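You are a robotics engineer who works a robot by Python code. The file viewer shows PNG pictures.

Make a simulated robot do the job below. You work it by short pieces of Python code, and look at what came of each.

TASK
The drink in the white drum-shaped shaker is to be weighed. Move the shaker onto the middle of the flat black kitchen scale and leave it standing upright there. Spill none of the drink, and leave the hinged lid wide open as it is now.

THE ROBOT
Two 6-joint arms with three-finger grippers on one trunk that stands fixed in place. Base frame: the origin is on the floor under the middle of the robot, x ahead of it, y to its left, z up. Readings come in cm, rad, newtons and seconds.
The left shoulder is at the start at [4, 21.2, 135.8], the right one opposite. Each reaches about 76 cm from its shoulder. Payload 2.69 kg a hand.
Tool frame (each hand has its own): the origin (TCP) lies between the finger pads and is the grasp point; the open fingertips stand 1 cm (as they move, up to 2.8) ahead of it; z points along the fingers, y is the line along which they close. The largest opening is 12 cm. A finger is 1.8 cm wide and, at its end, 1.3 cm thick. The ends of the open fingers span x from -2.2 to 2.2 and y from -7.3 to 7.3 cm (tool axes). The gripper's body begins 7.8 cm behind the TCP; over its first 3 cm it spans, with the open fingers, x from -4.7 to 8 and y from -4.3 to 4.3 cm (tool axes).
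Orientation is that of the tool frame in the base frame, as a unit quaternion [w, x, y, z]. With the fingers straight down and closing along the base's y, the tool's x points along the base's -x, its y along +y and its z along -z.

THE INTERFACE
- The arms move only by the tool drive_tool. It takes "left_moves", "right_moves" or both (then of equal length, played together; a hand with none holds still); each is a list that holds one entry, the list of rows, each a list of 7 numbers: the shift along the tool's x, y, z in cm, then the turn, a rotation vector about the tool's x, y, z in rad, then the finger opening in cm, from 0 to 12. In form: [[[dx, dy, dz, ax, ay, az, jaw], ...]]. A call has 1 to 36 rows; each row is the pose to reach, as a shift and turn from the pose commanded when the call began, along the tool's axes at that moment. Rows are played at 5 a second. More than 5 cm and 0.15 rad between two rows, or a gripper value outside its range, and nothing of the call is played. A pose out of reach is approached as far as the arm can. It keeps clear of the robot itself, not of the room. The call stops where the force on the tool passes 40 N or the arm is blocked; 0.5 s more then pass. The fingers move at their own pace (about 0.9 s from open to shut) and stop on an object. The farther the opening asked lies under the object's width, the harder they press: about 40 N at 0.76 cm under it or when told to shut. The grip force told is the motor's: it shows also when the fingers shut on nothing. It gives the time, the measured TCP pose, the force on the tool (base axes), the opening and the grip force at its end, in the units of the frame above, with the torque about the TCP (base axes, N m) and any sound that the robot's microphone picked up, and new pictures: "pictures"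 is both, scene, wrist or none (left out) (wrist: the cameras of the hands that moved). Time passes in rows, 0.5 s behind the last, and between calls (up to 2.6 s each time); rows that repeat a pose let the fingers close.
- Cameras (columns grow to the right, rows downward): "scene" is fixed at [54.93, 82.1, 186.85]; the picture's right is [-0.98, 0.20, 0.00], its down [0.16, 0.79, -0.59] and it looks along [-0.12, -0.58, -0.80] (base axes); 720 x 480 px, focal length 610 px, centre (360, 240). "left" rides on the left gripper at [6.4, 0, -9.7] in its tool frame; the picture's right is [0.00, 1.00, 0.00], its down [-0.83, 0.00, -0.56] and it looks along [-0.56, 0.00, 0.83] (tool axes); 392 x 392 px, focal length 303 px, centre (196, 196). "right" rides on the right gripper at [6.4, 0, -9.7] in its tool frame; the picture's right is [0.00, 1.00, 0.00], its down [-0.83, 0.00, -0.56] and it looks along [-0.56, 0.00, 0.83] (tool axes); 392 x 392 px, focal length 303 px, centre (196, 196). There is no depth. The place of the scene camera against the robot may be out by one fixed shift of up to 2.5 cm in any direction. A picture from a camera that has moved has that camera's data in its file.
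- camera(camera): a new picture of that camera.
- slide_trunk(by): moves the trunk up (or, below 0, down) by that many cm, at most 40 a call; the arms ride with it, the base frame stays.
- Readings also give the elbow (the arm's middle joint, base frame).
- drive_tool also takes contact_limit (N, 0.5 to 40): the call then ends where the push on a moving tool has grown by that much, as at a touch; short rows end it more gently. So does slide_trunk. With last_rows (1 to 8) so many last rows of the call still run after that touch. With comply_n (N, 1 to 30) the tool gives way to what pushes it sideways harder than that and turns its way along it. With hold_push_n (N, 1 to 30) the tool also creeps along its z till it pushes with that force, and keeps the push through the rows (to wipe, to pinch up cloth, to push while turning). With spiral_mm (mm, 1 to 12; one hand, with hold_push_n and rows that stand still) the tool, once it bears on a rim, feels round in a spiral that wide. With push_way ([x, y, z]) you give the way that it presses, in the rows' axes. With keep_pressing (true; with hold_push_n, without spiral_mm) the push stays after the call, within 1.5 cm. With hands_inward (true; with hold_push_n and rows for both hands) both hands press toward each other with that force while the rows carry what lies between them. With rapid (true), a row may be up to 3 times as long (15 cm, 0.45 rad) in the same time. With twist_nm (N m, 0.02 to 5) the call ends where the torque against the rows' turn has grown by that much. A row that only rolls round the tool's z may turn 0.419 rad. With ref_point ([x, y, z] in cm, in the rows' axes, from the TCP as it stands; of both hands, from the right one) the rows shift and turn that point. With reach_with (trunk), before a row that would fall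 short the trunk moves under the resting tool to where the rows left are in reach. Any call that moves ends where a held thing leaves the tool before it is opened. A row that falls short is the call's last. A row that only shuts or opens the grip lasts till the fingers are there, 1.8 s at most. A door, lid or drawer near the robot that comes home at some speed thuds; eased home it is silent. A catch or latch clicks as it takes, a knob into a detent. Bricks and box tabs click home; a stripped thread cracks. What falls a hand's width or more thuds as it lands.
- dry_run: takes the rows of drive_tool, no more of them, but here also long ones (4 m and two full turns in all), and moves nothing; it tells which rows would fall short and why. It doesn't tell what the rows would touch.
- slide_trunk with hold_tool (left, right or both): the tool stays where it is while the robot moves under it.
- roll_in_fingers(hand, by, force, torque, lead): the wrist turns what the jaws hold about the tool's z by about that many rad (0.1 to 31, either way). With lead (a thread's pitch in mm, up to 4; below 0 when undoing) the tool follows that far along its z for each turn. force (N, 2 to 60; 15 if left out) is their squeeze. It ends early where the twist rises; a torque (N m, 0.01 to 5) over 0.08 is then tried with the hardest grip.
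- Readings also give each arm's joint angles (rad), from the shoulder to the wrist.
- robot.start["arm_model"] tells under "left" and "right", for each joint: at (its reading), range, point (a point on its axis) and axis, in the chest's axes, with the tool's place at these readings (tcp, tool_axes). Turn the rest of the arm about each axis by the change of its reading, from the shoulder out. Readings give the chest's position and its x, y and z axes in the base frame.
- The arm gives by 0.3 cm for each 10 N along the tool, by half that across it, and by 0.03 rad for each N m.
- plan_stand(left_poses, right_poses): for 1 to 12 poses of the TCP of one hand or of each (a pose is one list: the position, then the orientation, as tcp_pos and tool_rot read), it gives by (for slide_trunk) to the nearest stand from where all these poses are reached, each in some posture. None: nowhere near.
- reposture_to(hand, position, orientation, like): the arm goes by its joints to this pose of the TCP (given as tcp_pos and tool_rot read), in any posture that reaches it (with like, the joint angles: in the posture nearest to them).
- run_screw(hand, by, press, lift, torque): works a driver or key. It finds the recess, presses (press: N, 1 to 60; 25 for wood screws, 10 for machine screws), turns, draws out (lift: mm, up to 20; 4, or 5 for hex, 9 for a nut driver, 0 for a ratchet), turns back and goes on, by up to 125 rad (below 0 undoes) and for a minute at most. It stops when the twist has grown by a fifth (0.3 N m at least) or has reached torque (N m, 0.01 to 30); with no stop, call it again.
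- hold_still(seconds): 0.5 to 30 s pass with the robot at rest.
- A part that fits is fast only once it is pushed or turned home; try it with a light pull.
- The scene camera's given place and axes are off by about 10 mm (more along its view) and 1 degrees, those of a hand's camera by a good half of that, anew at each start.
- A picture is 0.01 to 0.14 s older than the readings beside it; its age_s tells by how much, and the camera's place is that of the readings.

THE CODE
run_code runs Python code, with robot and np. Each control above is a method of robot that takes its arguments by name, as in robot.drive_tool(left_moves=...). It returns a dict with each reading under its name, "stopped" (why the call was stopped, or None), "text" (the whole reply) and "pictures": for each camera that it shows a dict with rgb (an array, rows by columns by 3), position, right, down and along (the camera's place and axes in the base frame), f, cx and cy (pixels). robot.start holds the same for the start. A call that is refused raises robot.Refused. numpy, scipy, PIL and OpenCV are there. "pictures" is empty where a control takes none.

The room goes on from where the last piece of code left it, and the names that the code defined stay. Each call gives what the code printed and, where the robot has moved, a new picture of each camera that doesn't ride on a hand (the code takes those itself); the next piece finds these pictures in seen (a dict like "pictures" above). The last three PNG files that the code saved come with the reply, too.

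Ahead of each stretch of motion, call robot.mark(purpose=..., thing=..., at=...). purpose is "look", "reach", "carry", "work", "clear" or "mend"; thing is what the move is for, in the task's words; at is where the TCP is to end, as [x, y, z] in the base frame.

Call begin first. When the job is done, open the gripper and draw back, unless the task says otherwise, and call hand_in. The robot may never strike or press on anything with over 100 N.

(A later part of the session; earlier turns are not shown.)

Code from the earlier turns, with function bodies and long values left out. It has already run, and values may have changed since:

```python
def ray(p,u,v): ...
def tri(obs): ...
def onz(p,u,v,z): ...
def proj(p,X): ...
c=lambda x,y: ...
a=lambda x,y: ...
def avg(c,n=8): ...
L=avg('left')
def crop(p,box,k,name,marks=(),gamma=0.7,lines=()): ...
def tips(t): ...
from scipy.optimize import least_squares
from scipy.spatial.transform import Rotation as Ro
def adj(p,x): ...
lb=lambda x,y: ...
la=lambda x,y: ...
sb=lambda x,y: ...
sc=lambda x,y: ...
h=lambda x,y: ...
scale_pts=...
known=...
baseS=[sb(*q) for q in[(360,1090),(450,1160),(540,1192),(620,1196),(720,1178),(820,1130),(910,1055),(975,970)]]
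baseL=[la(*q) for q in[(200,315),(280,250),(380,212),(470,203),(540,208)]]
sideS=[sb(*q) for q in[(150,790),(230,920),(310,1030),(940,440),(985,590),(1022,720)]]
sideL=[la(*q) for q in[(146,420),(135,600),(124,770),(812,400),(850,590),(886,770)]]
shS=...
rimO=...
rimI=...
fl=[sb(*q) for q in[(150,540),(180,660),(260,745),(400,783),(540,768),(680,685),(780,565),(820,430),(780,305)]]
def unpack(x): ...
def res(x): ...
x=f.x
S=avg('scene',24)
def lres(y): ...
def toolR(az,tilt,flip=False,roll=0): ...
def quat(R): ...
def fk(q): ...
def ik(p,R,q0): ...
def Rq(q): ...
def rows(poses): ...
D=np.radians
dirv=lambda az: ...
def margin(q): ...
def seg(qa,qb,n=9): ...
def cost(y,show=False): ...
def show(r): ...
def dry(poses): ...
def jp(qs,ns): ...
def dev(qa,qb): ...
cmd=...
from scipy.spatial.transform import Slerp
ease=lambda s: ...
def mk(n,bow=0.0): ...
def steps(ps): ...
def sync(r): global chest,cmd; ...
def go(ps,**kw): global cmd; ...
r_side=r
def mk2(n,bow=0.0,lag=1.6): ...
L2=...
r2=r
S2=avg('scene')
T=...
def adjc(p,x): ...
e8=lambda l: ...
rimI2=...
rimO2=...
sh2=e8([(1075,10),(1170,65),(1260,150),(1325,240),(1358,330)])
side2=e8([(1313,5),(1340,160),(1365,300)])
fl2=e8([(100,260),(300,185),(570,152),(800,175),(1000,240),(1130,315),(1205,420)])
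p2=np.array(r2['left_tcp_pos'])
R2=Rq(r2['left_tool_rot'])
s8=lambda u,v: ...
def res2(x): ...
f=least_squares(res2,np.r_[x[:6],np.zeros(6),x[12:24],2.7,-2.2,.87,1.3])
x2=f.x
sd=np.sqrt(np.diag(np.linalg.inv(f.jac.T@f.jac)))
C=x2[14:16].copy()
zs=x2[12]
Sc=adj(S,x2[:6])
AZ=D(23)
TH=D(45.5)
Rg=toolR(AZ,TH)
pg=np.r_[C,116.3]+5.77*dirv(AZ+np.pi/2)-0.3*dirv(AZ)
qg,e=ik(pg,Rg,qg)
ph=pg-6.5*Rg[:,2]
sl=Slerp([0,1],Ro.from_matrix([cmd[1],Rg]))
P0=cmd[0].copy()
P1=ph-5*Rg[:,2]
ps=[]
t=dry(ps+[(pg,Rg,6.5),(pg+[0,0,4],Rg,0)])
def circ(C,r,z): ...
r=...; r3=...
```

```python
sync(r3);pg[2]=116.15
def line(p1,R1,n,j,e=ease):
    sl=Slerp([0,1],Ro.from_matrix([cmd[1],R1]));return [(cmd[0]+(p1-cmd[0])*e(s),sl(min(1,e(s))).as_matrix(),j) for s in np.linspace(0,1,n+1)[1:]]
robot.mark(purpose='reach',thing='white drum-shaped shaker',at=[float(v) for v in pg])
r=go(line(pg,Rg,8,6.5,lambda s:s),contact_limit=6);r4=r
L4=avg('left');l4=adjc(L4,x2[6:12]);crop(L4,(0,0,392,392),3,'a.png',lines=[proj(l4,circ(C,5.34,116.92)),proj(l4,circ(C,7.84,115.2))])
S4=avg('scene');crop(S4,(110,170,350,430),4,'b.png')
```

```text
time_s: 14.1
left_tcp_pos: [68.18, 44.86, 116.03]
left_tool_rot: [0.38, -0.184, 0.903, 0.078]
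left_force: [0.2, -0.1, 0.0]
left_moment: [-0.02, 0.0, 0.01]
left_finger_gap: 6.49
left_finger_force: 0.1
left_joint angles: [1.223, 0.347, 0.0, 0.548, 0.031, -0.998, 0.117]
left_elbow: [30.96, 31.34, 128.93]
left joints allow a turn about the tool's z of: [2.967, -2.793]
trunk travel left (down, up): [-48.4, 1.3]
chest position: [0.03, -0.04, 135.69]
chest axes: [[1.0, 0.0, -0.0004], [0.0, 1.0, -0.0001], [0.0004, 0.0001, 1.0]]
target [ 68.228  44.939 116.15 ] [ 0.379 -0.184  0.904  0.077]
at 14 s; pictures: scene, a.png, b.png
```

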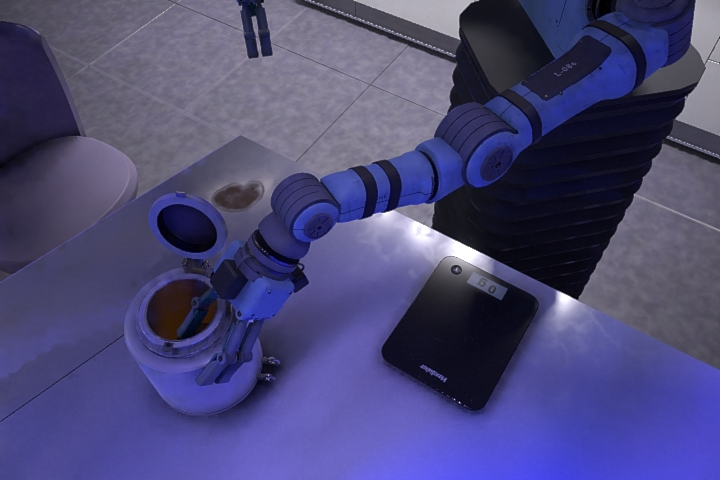

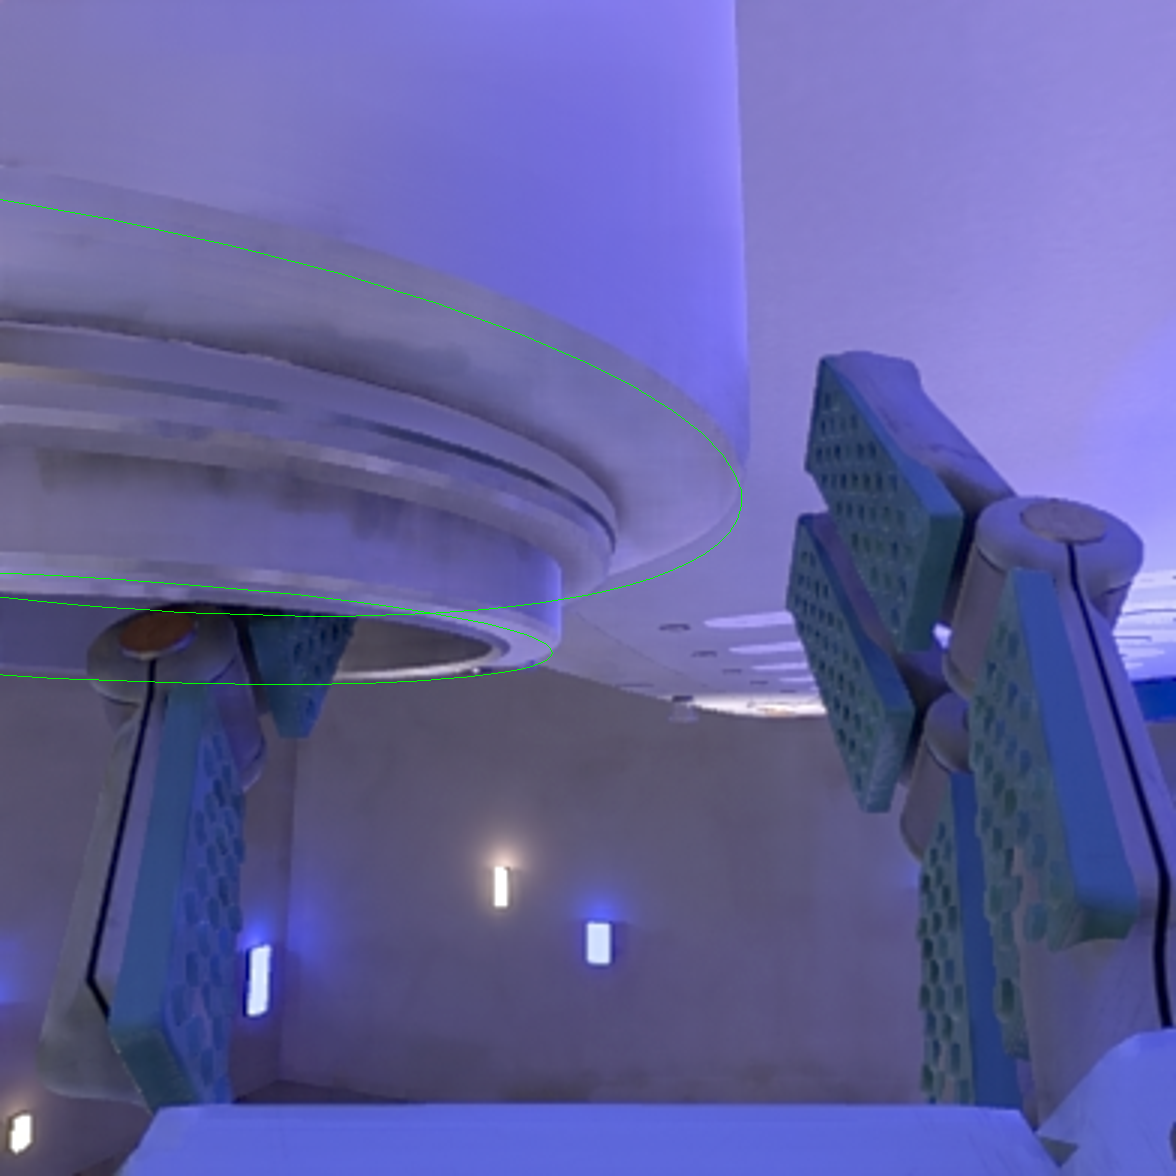

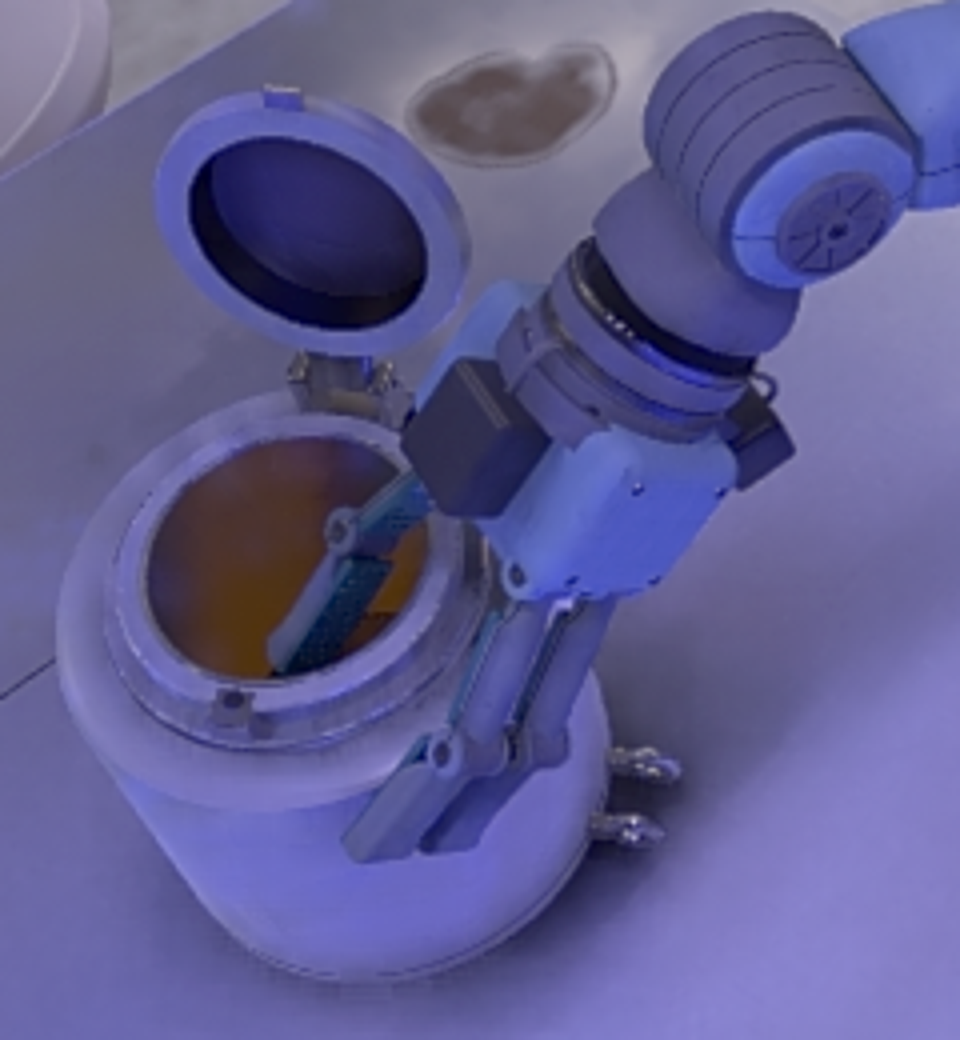

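```python
pc=cmd[0]+0.15*Rg[:,1]
robot.mark(purpose='reach',thing='white drum-shaped shaker',at=[float(v) for v in pc])
r=go([(pc,Rg,j) for j in(5.3,4.6,4.1,3.6,2.5,0)]);r5=r
L5=avg('left');l5=adjc(L5,x2[6:12]);crop(L5,(0,0,392,392),3,'a.png',lines=[proj(l5,circ(C,5.34,116.92)),proj(l5,circ(C,7.84,115.0))])
S5=avg('scene');crop(S5,(110,170,350,430),4,'b.png')
```

```text
time_s: 16.0
left_tcp_pos: [68.16, 44.9, 116.01]
left_tool_rot: [0.377, -0.181, 0.905, 0.082]
left_force: [1.3, -0.7, -0.7]
left_mean force: [1.14, -0.38, 0.16]
left_moment: [0.38, 0.23, 0.03]
left_finger_gap: 4.2
left_finger_force: 31.8
left_joint angles: [1.223, 0.346, 0.0, 0.552, 0.026, -1.004, 0.113]
left_elbow: [30.96, 31.34, 128.93]
left joints allow a turn about the tool's z of: [2.967, -2.793]
trunk travel left (down, up): [-48.4, 1.3]
chest position: [0.22, -0.01, 135.72]
chest axes: [[1.0, -0.0001, -0.0009], [0.0001, 1.0, 0.0], [0.0009, 0.0, 1.0]]
target [ 68.17   45.077 116.15 ] [ 0.379 -0.184  0.904  0.077]
at 16 s; pictures: scene, a.png, b.png
```

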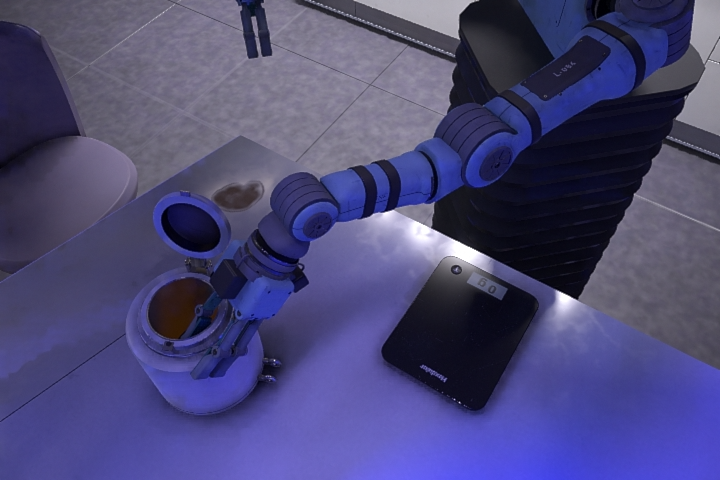

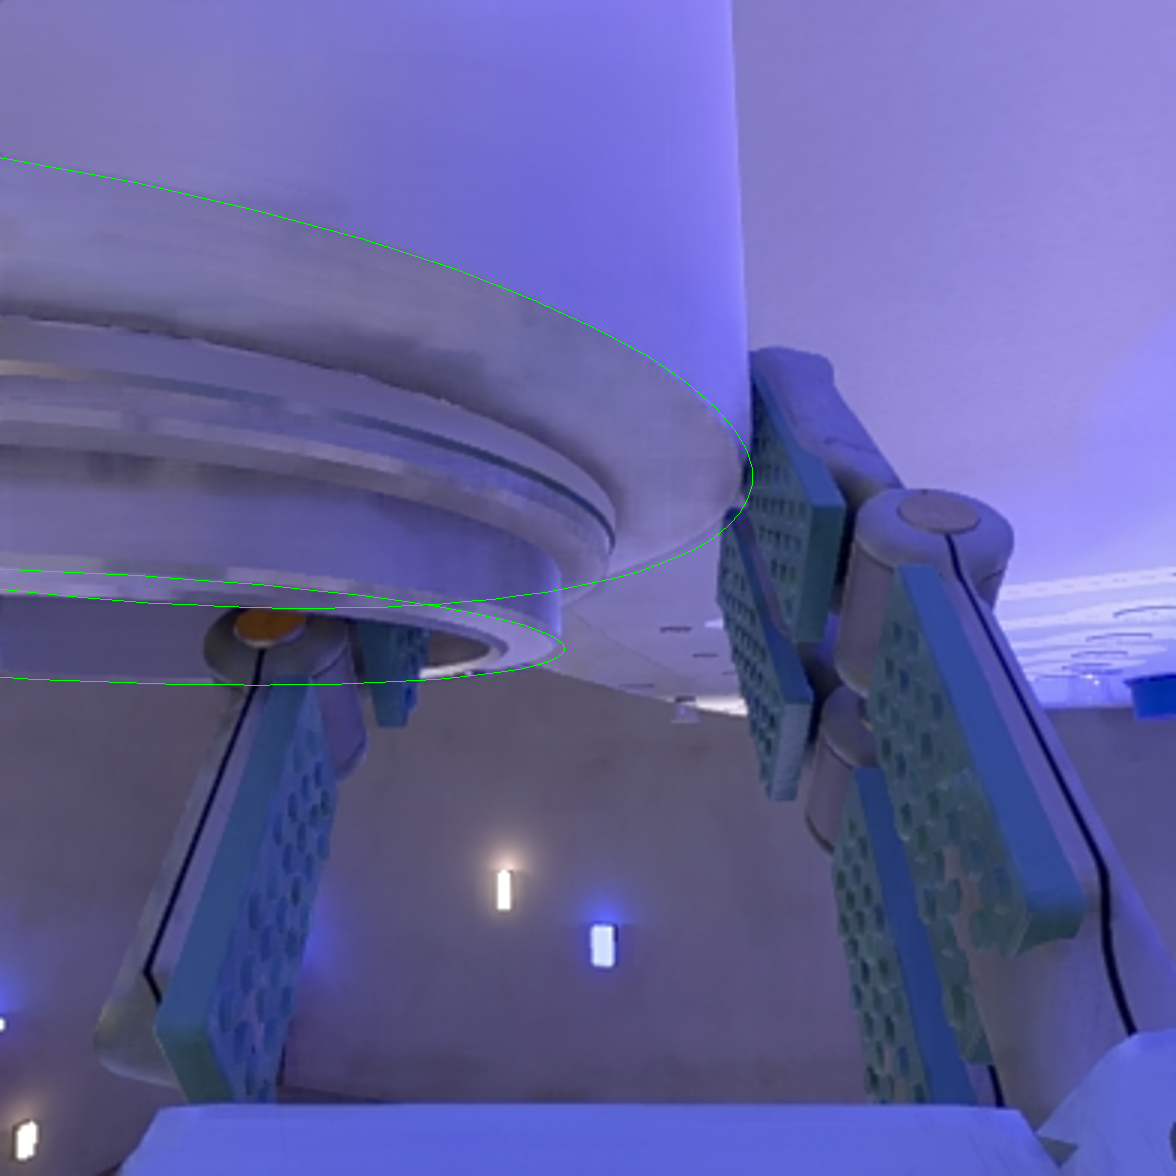

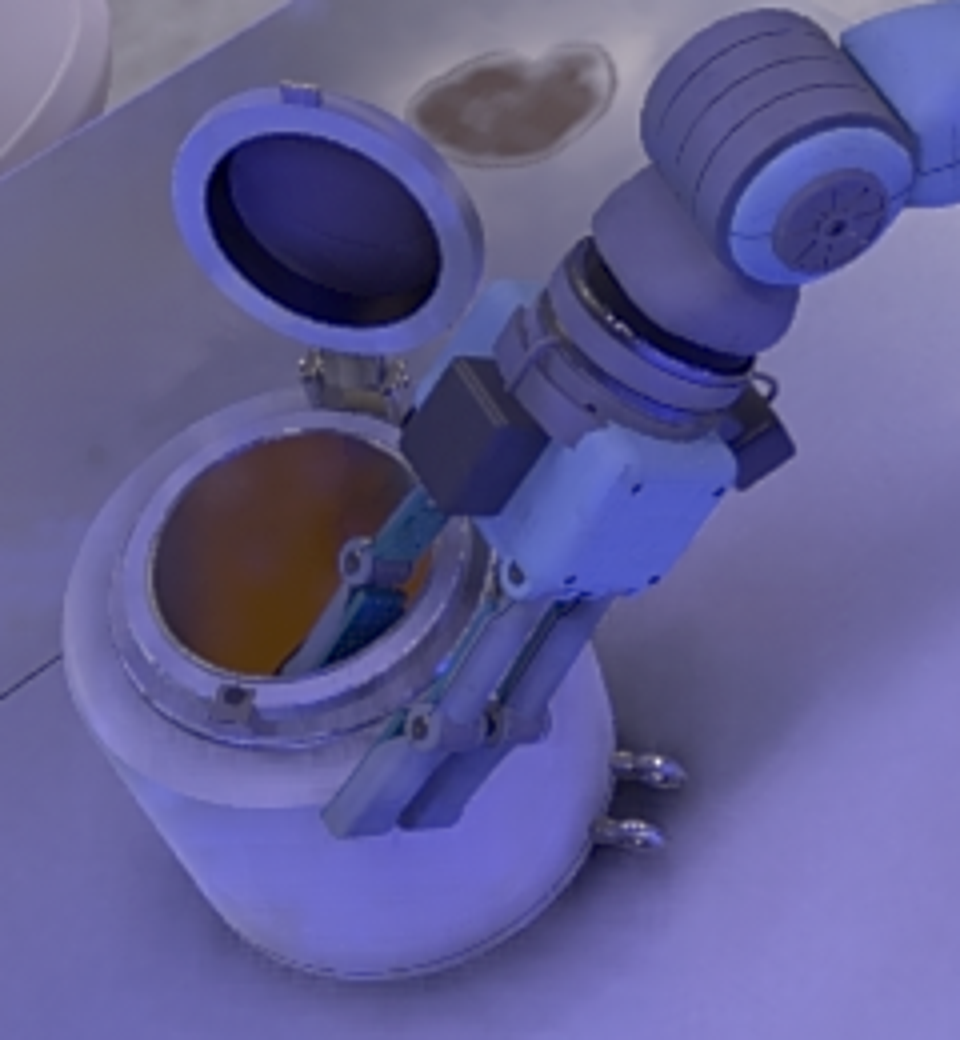

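```python
pl=cmd[0]+np.array([-0.8,0,4.8])
robot.mark(purpose='carry',thing='white drum-shaped shaker',at=[float(v) for v in pl])
r=go(line(pl,Rg,9,0));r6=r
L6=avg('left');crop(L6,(0,0,392,392),3,'a.png',lines=[proj(l5,circ(C,5.34,116.92)),proj(l5,circ(C,7.84,115.0))])
S6=avg('scene');crop(S6,(90,150,350,430),4,'b.png')
```

```text
time_s: 18.6
left_tcp_pos: [67.53, 45.05, 120.57]
left_tool_rot: [0.38, -0.182, 0.904, 0.078]
left_force: [0.2, 0.9, -10.3]
left_moment: [0.59, 0.27, 0.02]
left_finger_gap: 4.2
left_finger_force: 31.7
left_joint angles: [1.239, 0.363, 0.0, 0.712, 0.042, -1.175, 0.101]
left_elbow: [30.81, 31.46, 129.69]
left joints allow a turn about the tool's z of: [2.967, -2.793]
trunk travel left (down, up): [-48.4, 1.3]
chest position: [0.33, 0.16, 135.75]
chest axes: [[1.0, 0.0, -0.002], [0.0, 1.0, -0.0011], [0.002, 0.0011, 1.0]]
target [ 67.37   45.077 120.95 ] [ 0.379 -0.184  0.904  0.077]
at 19 s; pictures: scene, a.png, b.png
```

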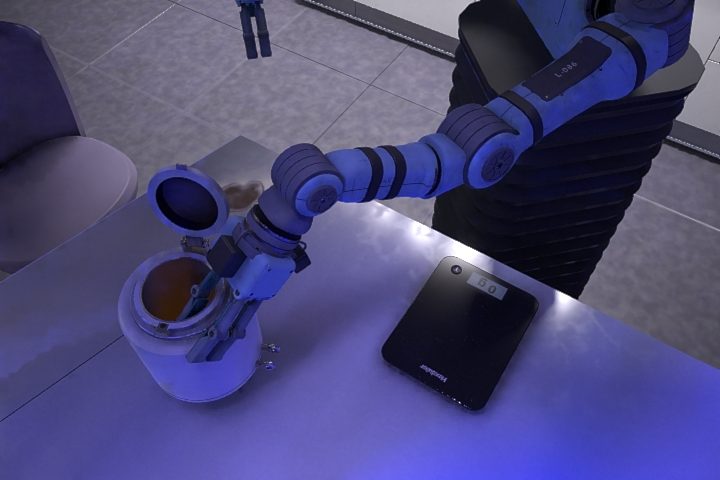

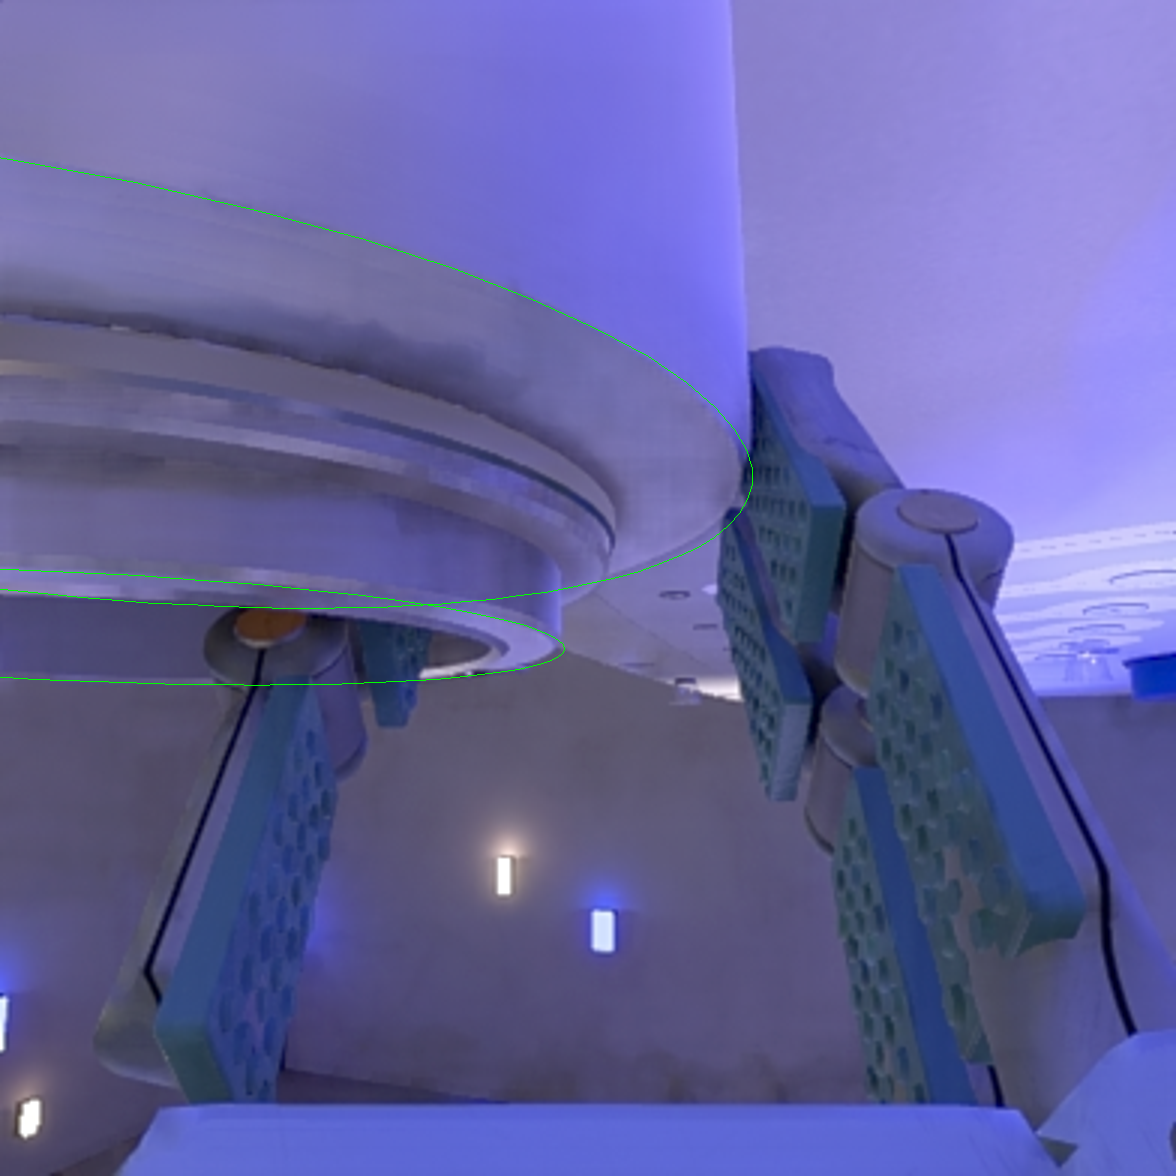

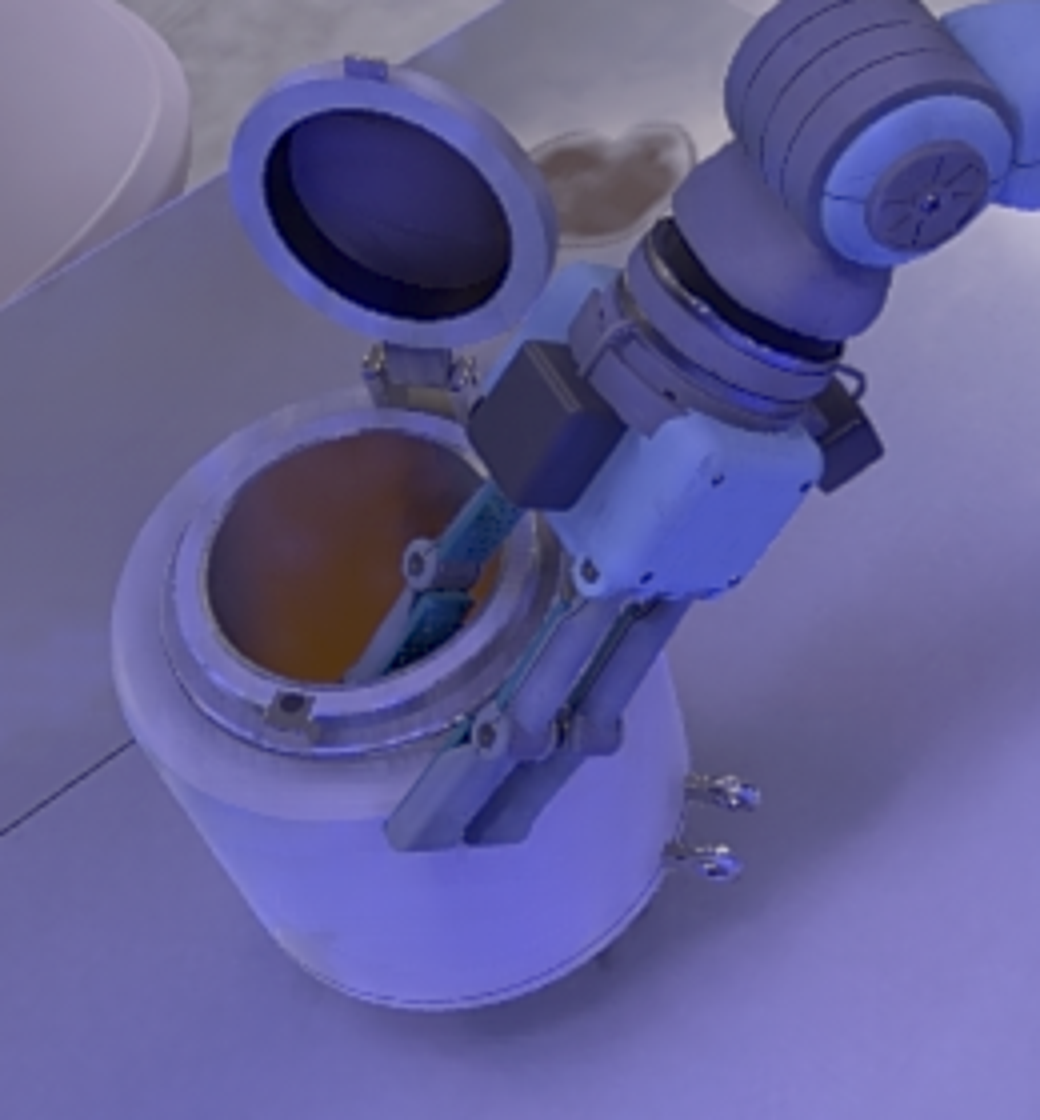

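```python
Lc=adjc(L,x2[6:12]);Ks=[]
for p,E in[(Sc,[(c(322,122),c(92,470)),(c(100,525),c(430,715)),(c(497,700),c(712,315)),(c(700,265),c(390,106))]),(Lc,[(lb(80,550),lb(480,886)),(lb(555,886),lb(845,686)),(lb(885,540),lb(530,82)),(lb(420,82),lb(72,467))])]:
    Ls=[(onz(p,*e[0],zs)[:2],onz(p,*e[1],zs)[:2]) for e in E];K=[]
    for i in range(4):
        (A,B),(D_,F)=Ls[i],Ls[(i+1)%4];t=np.linalg.solve(np.c_[B-A,D_-F],D_-A);K.append(A+t[0]*(B-A))
    K=np.array(K);Ks.append(K);print(K.mean(0),np.linalg.norm(K-np.roll(K,1,0),axis=1))
CS=np.mean(Ks,(0,1));print(CS,'T',onz(Lc,*lb(158,497),zs),'display',onz(Lc,*lb(328,386),zs))
p5=np.array(r5['left_tcp_pos']);offw=np.r_[70.55,39.7,0]-np.r_[p5[:2],0];print(offw)
AZ2=D(-65)
def carry(n,zend):
    out=[];c0=cmd[0]+offw
    for s in np.linspace(0,1,n+1)[1:]:
        u=ease(s);Rz=Ro.from_rotvec([0,0,(AZ2-AZ)*u]).as_matrix()
        cc=c0+(np.r_[CS,zend]-c0)*u;cc[2]+=0.9*np.sin(np.pi*u)
        out.append((cc-Rz@offw,Rz@Rg,0))
    return out
ps=carry(30,119.8);pe,Re,_=ps[-1];print(pe,steps(ps))
print(dry(ps+[(pe-[0,0,2.5],Re,0),(pe-[0,0,1.7]-7*Re[:,2],Re,0)]))
q=np.array(r6['left_joint angles'])
for p,R,j in ps[2::3]:q,e=ik(p,R,q);print(q,round(e,2),margin(q).round(2))
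crop(S6,(190,350,290,430),10,'a.png')
```

```text
[32.798 42.488] [22.137 16.415 21.767 16.927]
[32.599 42.445] [21.558 16.474 21.769 16.699]
[32.699 42.467] T [ 30.539  32.511 101.948] display [ 27.448  37.293 101.948]
[ 2.39 -5.2   0.  ]
[ 37.812  45.037 119.8  ] (np.float64(1.4467212398356228), np.float64(0.07668071747725023))
every row is in reach
[ 1.207  0.396  0.     0.786  0.113 -1.221  0.05 ] 0.0 0.75
[ 1.105  0.479  0.     0.977  0.292 -1.322 -0.057] 0.0 0.68
[ 0.999  0.608  0.     1.139  0.552 -1.408 -0.187] 0.0 0.6
[ 0.898  0.761  0.     1.233  0.862 -1.458 -0.343] 0.0 0.55
[ 0.802  0.912  0.     1.259  1.176 -1.491 -0.539] 0.0 0.52
[ 0.713  1.035  0.     1.246  1.449 -1.542 -0.76 ] 0.0 0.47
[ 0.628  1.127  0.     1.224  1.657 -1.613 -0.966] 0.0 0.39
[ 0.546  1.195  0.     1.216  1.804 -1.679 -1.13 ] 0.0 0.33
[ 0.476  1.244  0.     1.221  1.9   -1.718 -1.239] 0.0 0.29
[ 0.445  1.263  0.     1.226  1.936 -1.73  -1.28 ] 0.0 0.28
at 19 s; pictures: scene, a.png
```

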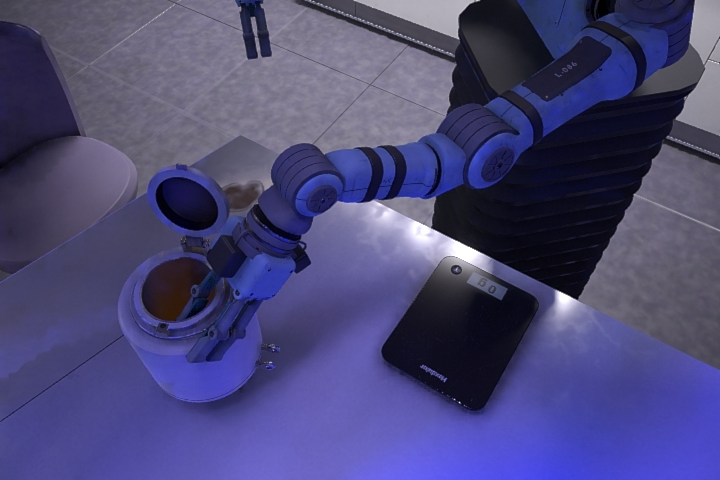

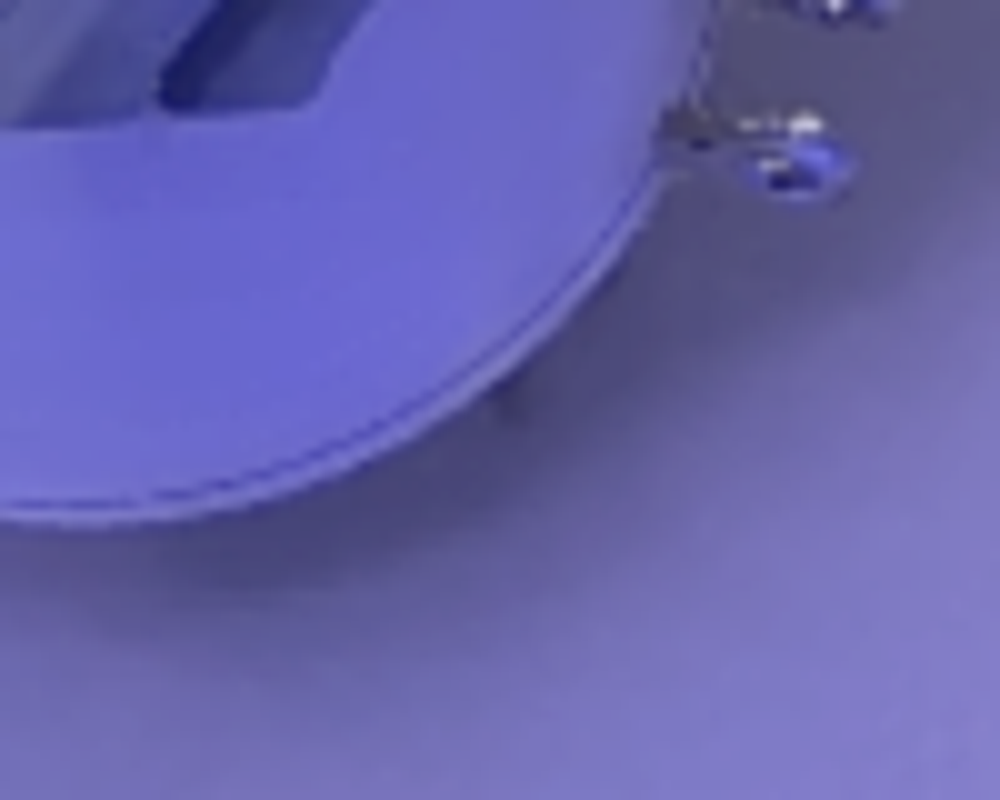

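```python
u_=dirv(D(-112));e_=-np.cos(D(104.5))*u_+np.sin(D(104.5))*np.array([0,0,1.]);t_=np.cross([0,0,1.],u_)
M=np.r_[70.55,39.7,118.2]+5.86*u_+5.86*e_
lid=np.array([M+5*(np.cos(t)*e_+np.sin(t)*t_) for t in np.linspace(0,6.28,24)]);lidT=(lid-p5)@Rg
q=np.array(r6['left_joint angles']);dm=[]
for p,R,j in ps:
    q,e=ik(p,R,q);pts=fk(q)[2];W=p+lidT@R.T
    arm=np.r_[np.linspace(pts[3],pts[4],8),np.linspace(pts[4],pts[5],15)]
    dm.append(np.linalg.norm(W[:,None]-arm[None],axis=2).min())
print(np.round(dm,1))
if min(dm)>7.5:
    robot.mark(purpose='carry',thing='white drum-shaped shaker',at=[float(pe[0]),float(pe[1]),118.0])
    r=go(ps);r7=r
    L7=avg('left');crop(L7,(0,0,392,392),2,'a.png',lines=[proj(l5,circ(C,5.34,116.92)),proj(l5,circ(C,7.84,115.0))])
    dz=r['left_tcp_pos'][2]-p5[2]
    S7=avg('scene');crop(S7,(360,130,660,440),3,'b.png',lines=[proj(Sc,circ(CS,5.34,117+dz)),proj(Sc,circ(CS,7.62,100+dz))])
```

```text
[12.1 12.1 12.1 12.1 12.1 12.1 12.1 12.1 12.1 12.1 12.1 12.1 12.1 12.  11.9 11.7 11.5 11.2 11.  10.6 10.3  9.9  9.6  9.3  9.   8.8  8.6  8.5  8.4
  8.3]
time_s: 26.1
left_tcp_pos: [37.73, 44.86, 119.56]
left_tool_rot: [0.328, 0.497, 0.776, -0.209]
left_force: [-1.1, 0.8, -9.4]
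left_moment: [0.24, -0.57, -0.02]
left_finger_gap: 4.2
left_finger_force: 38.9
left_joint angles: [0.401, 1.285, 0.0, 1.251, 1.97, -1.693, -1.285]
left_elbow: [10.0, 49.38, 129.16]
left joints allow a turn about the tool's z of: [1.571, -4.189]
trunk travel left (down, up): [-48.4, 1.3]
chest position: [0.13, 0.1, 135.73]
chest axes: [[1.0, 0.0, -0.0008], [0.0, 1.0, -0.0011], [0.0008, 0.0011, 1.0]]
target [ 37.812  45.037 119.8  ] [ 0.326  0.495  0.778 -0.208]
at 26 s; pictures: scene, a.png, b.png
```

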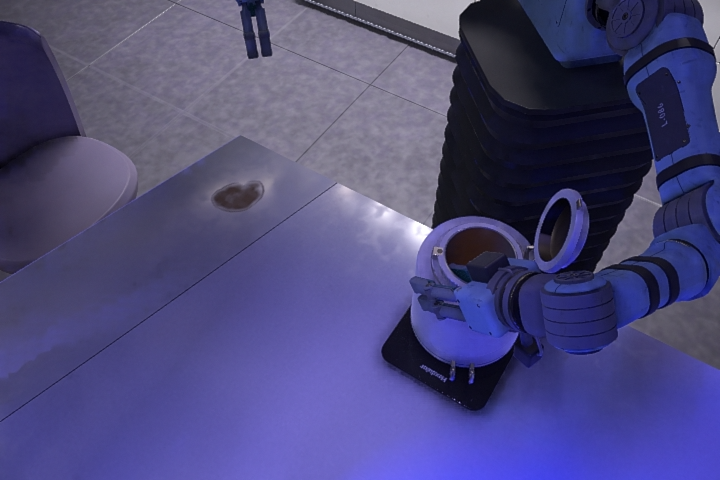

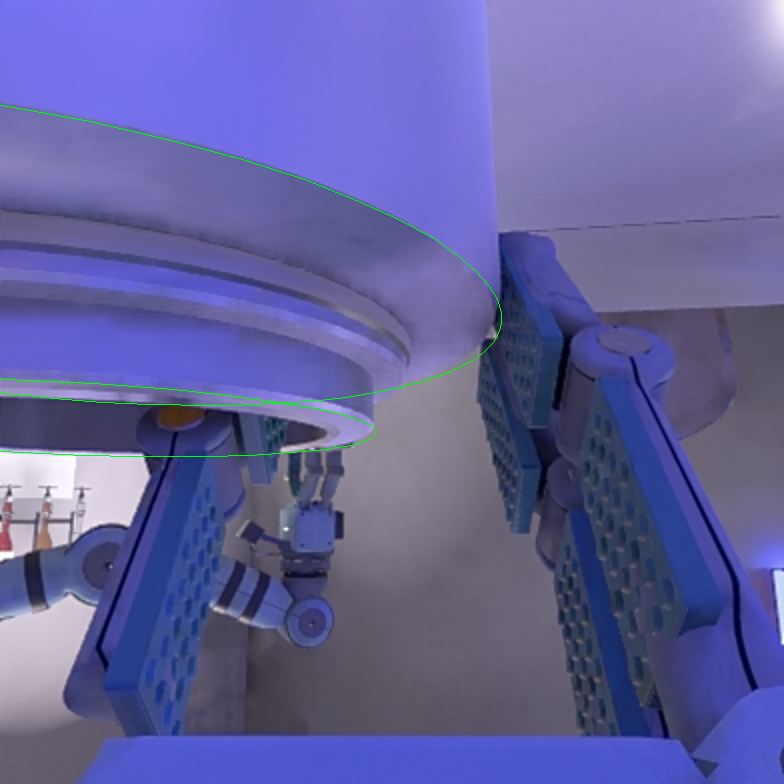

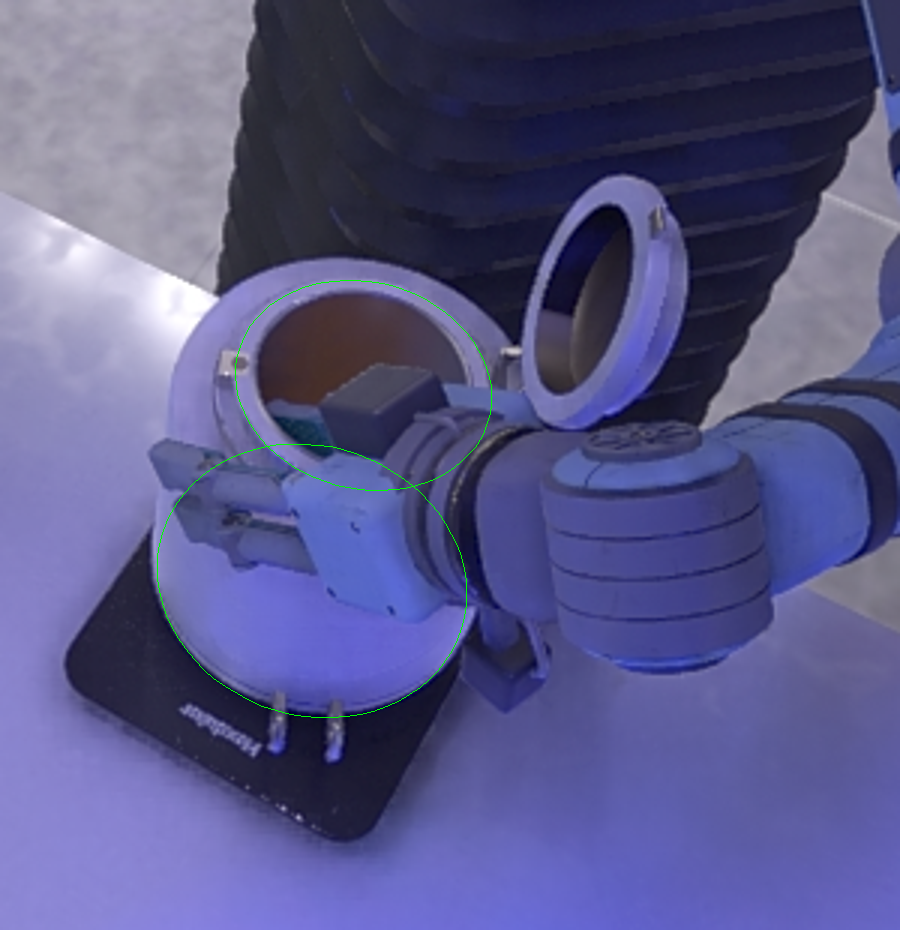

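```python
robot.mark(purpose='carry',thing='white drum-shaped shaker',at=[float(pe[0]),float(pe[1]),118.0])
dzs=[.2,.5,.8,1.05,1.25]+list(np.arange(1.4,2.65,.12))
r=go([(cmd[0]-[0,0,d],Re,0) for d in dzs],contact_limit=7);r8=r
S8=avg('scene');crop(S8,(360,130,660,440),3,'b.png',lines=[proj(Sc,circ(CS,5.34,117+1.95)),proj(Sc,circ(CS,7.62,101.95))])
```

```text
time_s: 29.2
left_tcp_pos: [37.84, 44.97, 117.9]
left_tool_rot: [0.327, 0.497, 0.777, -0.208]
left_force: [1.0, 0.1, -8.2]
left_moment: [0.4, -0.62, 0.02]
left_finger_gap: 4.2
left_finger_force: 39.1
left_joint angles: [0.372, 1.264, 0.0, 1.236, 1.953, -1.672, -1.319]
left_elbow: [9.93, 49.11, 128.49]
left joints allow a turn about the tool's z of: [1.571, -4.189]
trunk travel left (down, up): [-48.4, 1.3]
chest position: [0.14, 0.1, 135.73]
chest axes: [[1.0, 0.0, -0.0009], [0.0, 1.0, -0.0011], [0.0009, 0.0011, 1.0]]
stopped in row 13 (left hand): the force on the tool changed by as much as was asked; the commanded pose now lies on the row's line, as far along as the tool got
target [ 37.812  45.037 117.2  ] [ 0.326  0.495  0.778 -0.208]
at 29 s; pictures: scene, b.png
```

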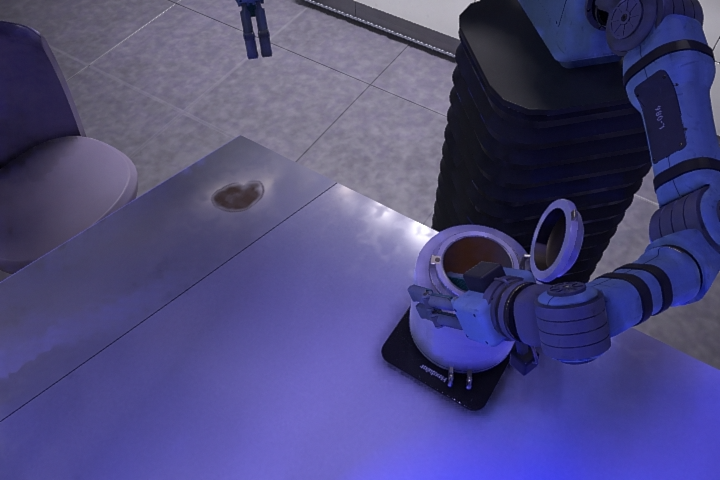

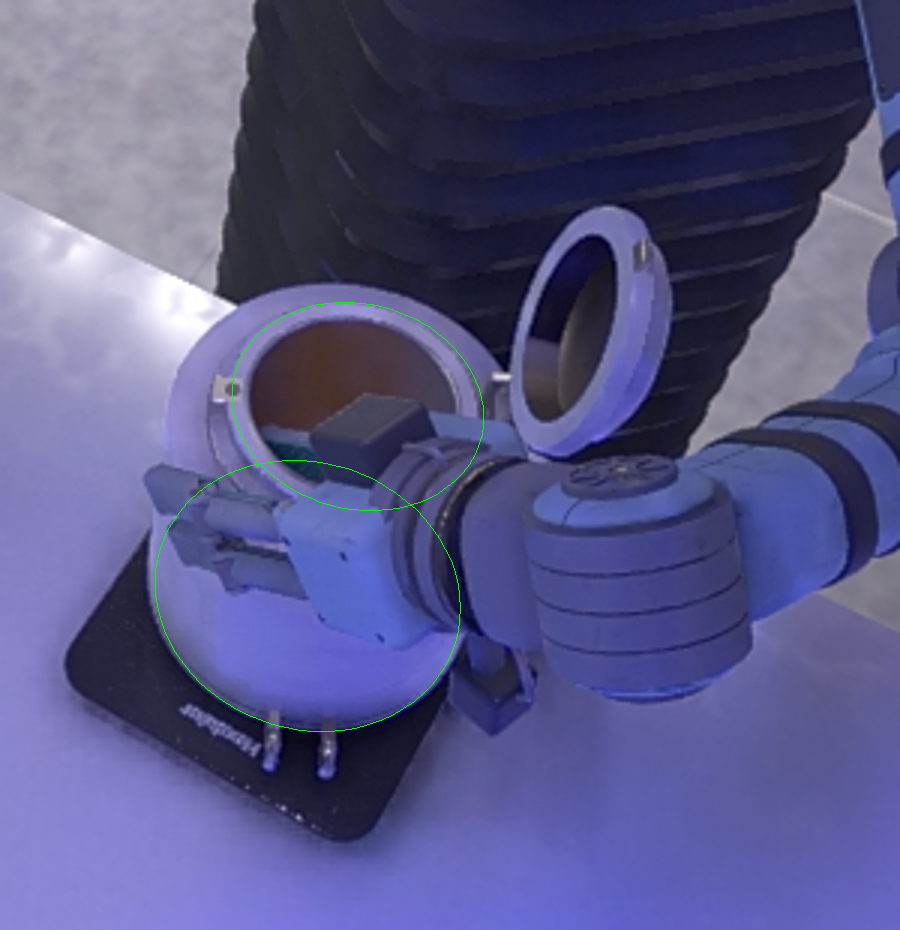

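```python
pr=cmd[0]-[0,0,.18];Rr=cmd[1].copy()
robot.mark(purpose='clear',thing='white drum-shaped shaker',at=[float(v) for v in pr])
r=go([(pr,Rr,j) for j in(0,3.7,4.1,4.5,5.3,6.5)]);r9=r
L9=avg('left');crop(L9,(0,0,392,392),2,'a.png',lines=[proj(l5,circ(C,5.34,116.92)),proj(l5,circ(C,7.84,115.0))])
S9=avg('scene');crop(S9,(360,130,660,440),3,'b.png',lines=[proj(Sc,circ(CS,5.34,117+1.95)),proj(Sc,circ(CS,7.62,101.95))])
sync(r)
P0=cmd[0].copy();P1=P0-4*Re[:,2]+[0,0,3];P2=P1+[0,1,4];P3=np.array([46,50,131.]);R3=toolR(D(-50),D(58))
sl=Slerp([0,1],Ro.from_matrix([cmd[1],R3]));ps=[]
for s in np.linspace(0,1,15)[1:]:
    u=ease(s);ps.append(((1-u)**3*P0+3*u*(1-u)**2*P1+3*u*u*(1-u)*P2+u**3*P3,sl(min(1,max(0,(u-.15)/.85))).as_matrix(),6.5))
print(dry(ps),steps(ps));q=np.array(r['left_joint angles']);W=P0+lidT@cmd[1].T
for p,R,j in ps:
    q,e=ik(p,R,q);pts=fk(q)[2];arm=np.r_[np.linspace(pts[3],pts[4],8),np.linspace(pts[4],pts[5],15)];hand=np.linspace(pts[5],p,20)
    print(p.round(1),q,round(e,2),margin(q).round(2),np.linalg.norm(W[:,None]-arm[None],axis=2).min().round(1),np.linalg.norm(W[:,None]-hand[None],axis=2).min().round(1))
```

```text
time_s: 31.7
left_tcp_pos: [37.9, 45.02, 117.37]
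left_tool_rot: [0.327, 0.498, 0.775, -0.208]
left_force: [-0.5, 0.0, 0.5]
left_mean force: [0.44, 0.11, -0.06]
left_moment: [-0.02, 0.03, -0.01]
left_finger_gap: 6.46
left_finger_force: 0.1
left_joint angles: [0.368, 1.257, 0.0, 1.229, 1.95, -1.67, -1.333]
left_elbow: [10.01, 48.85, 128.15]
left joints allow a turn about the tool's z of: [1.571, -4.189]
trunk travel left (down, up): [-48.4, 1.3]
chest position: [-0.0, 0.03, 135.69]
chest axes: [[1.0, 0.0, -0.0004], [0.0, 1.0, -0.0002], [0.0004, 0.0002, 1.0]]
target [ 37.84  44.97 117.72] [ 0.327  0.497  0.777 -0.208]
every row is in reach (np.float64(1.883372160481689), np.float64(0.04302063082730765))
[ 37.8  45.1 117.6] [ 0.394  1.245  0.     1.21   1.932 -1.694 -1.335] 0.0 0.31 8.6 7.4
[ 37.7  45.4 118.3] [ 0.415  1.252  0.     1.199  1.931 -1.715 -1.332] 0.0 0.29 9.0 7.4
[ 37.5  45.9 119.4] [ 0.453  1.257  0.     1.181  1.924 -1.751 -1.325] 0.0 0.26 9.5 7.5
[ 37.4  46.4 120.6] [ 0.474  1.277  0.     1.164  1.943 -1.764 -1.314] 0.0 0.24 10.3 7.5
[ 37.4  46.9 122. ] [ 0.482  1.305  0.     1.149  1.982 -1.758 -1.298] 0.0 0.25 11.3 7.7
[ 37.5  47.5 123.5] [ 0.517  1.316  0.     1.124  1.996 -1.765 -1.274] 0.0 0.24 12.0 8.2
[ 38.   48.  124.9] [ 0.59   1.303  0.     1.089  1.972 -1.791 -1.241] 0.0 0.22 12.2 8.9
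[ 38.8  48.4 126.3] [ 0.701  1.265  0.     1.039  1.906 -1.834 -1.206] 0.0 0.17 11.8 10.0
[ 40.   48.8 127.6] [ 0.837  1.21   0.     0.972  1.807 -1.883 -1.181] 0.0 0.12 10.6 11.5
[ 41.5  49.2 128.7] [ 0.981  1.149  0.     0.885  1.685 -1.927 -1.178] 0.0 0.08 8.9 13.1
[ 43.1  49.5 129.6] [ 1.123  1.088  0.     0.779  1.55  -1.957 -1.201] 0.0 0.05 7.4 14.8
[ 44.5  49.8 130.4] [ 1.256  1.036  0.     0.659  1.415 -1.97  -1.248] 0.0 0.04 6.6 16.3
[ 45.6  49.9 130.8] [ 1.366  1.     0.     0.545  1.3   -1.967 -1.302] 0.0 0.04 6.7 17.3
[ 46.  50. 131.] [ 1.415  0.986  0.     0.489  1.247 -1.962 -1.331] 0.0 0.04 7.0 17.7
at 32 s; pictures: scene, a.png, b.png
```

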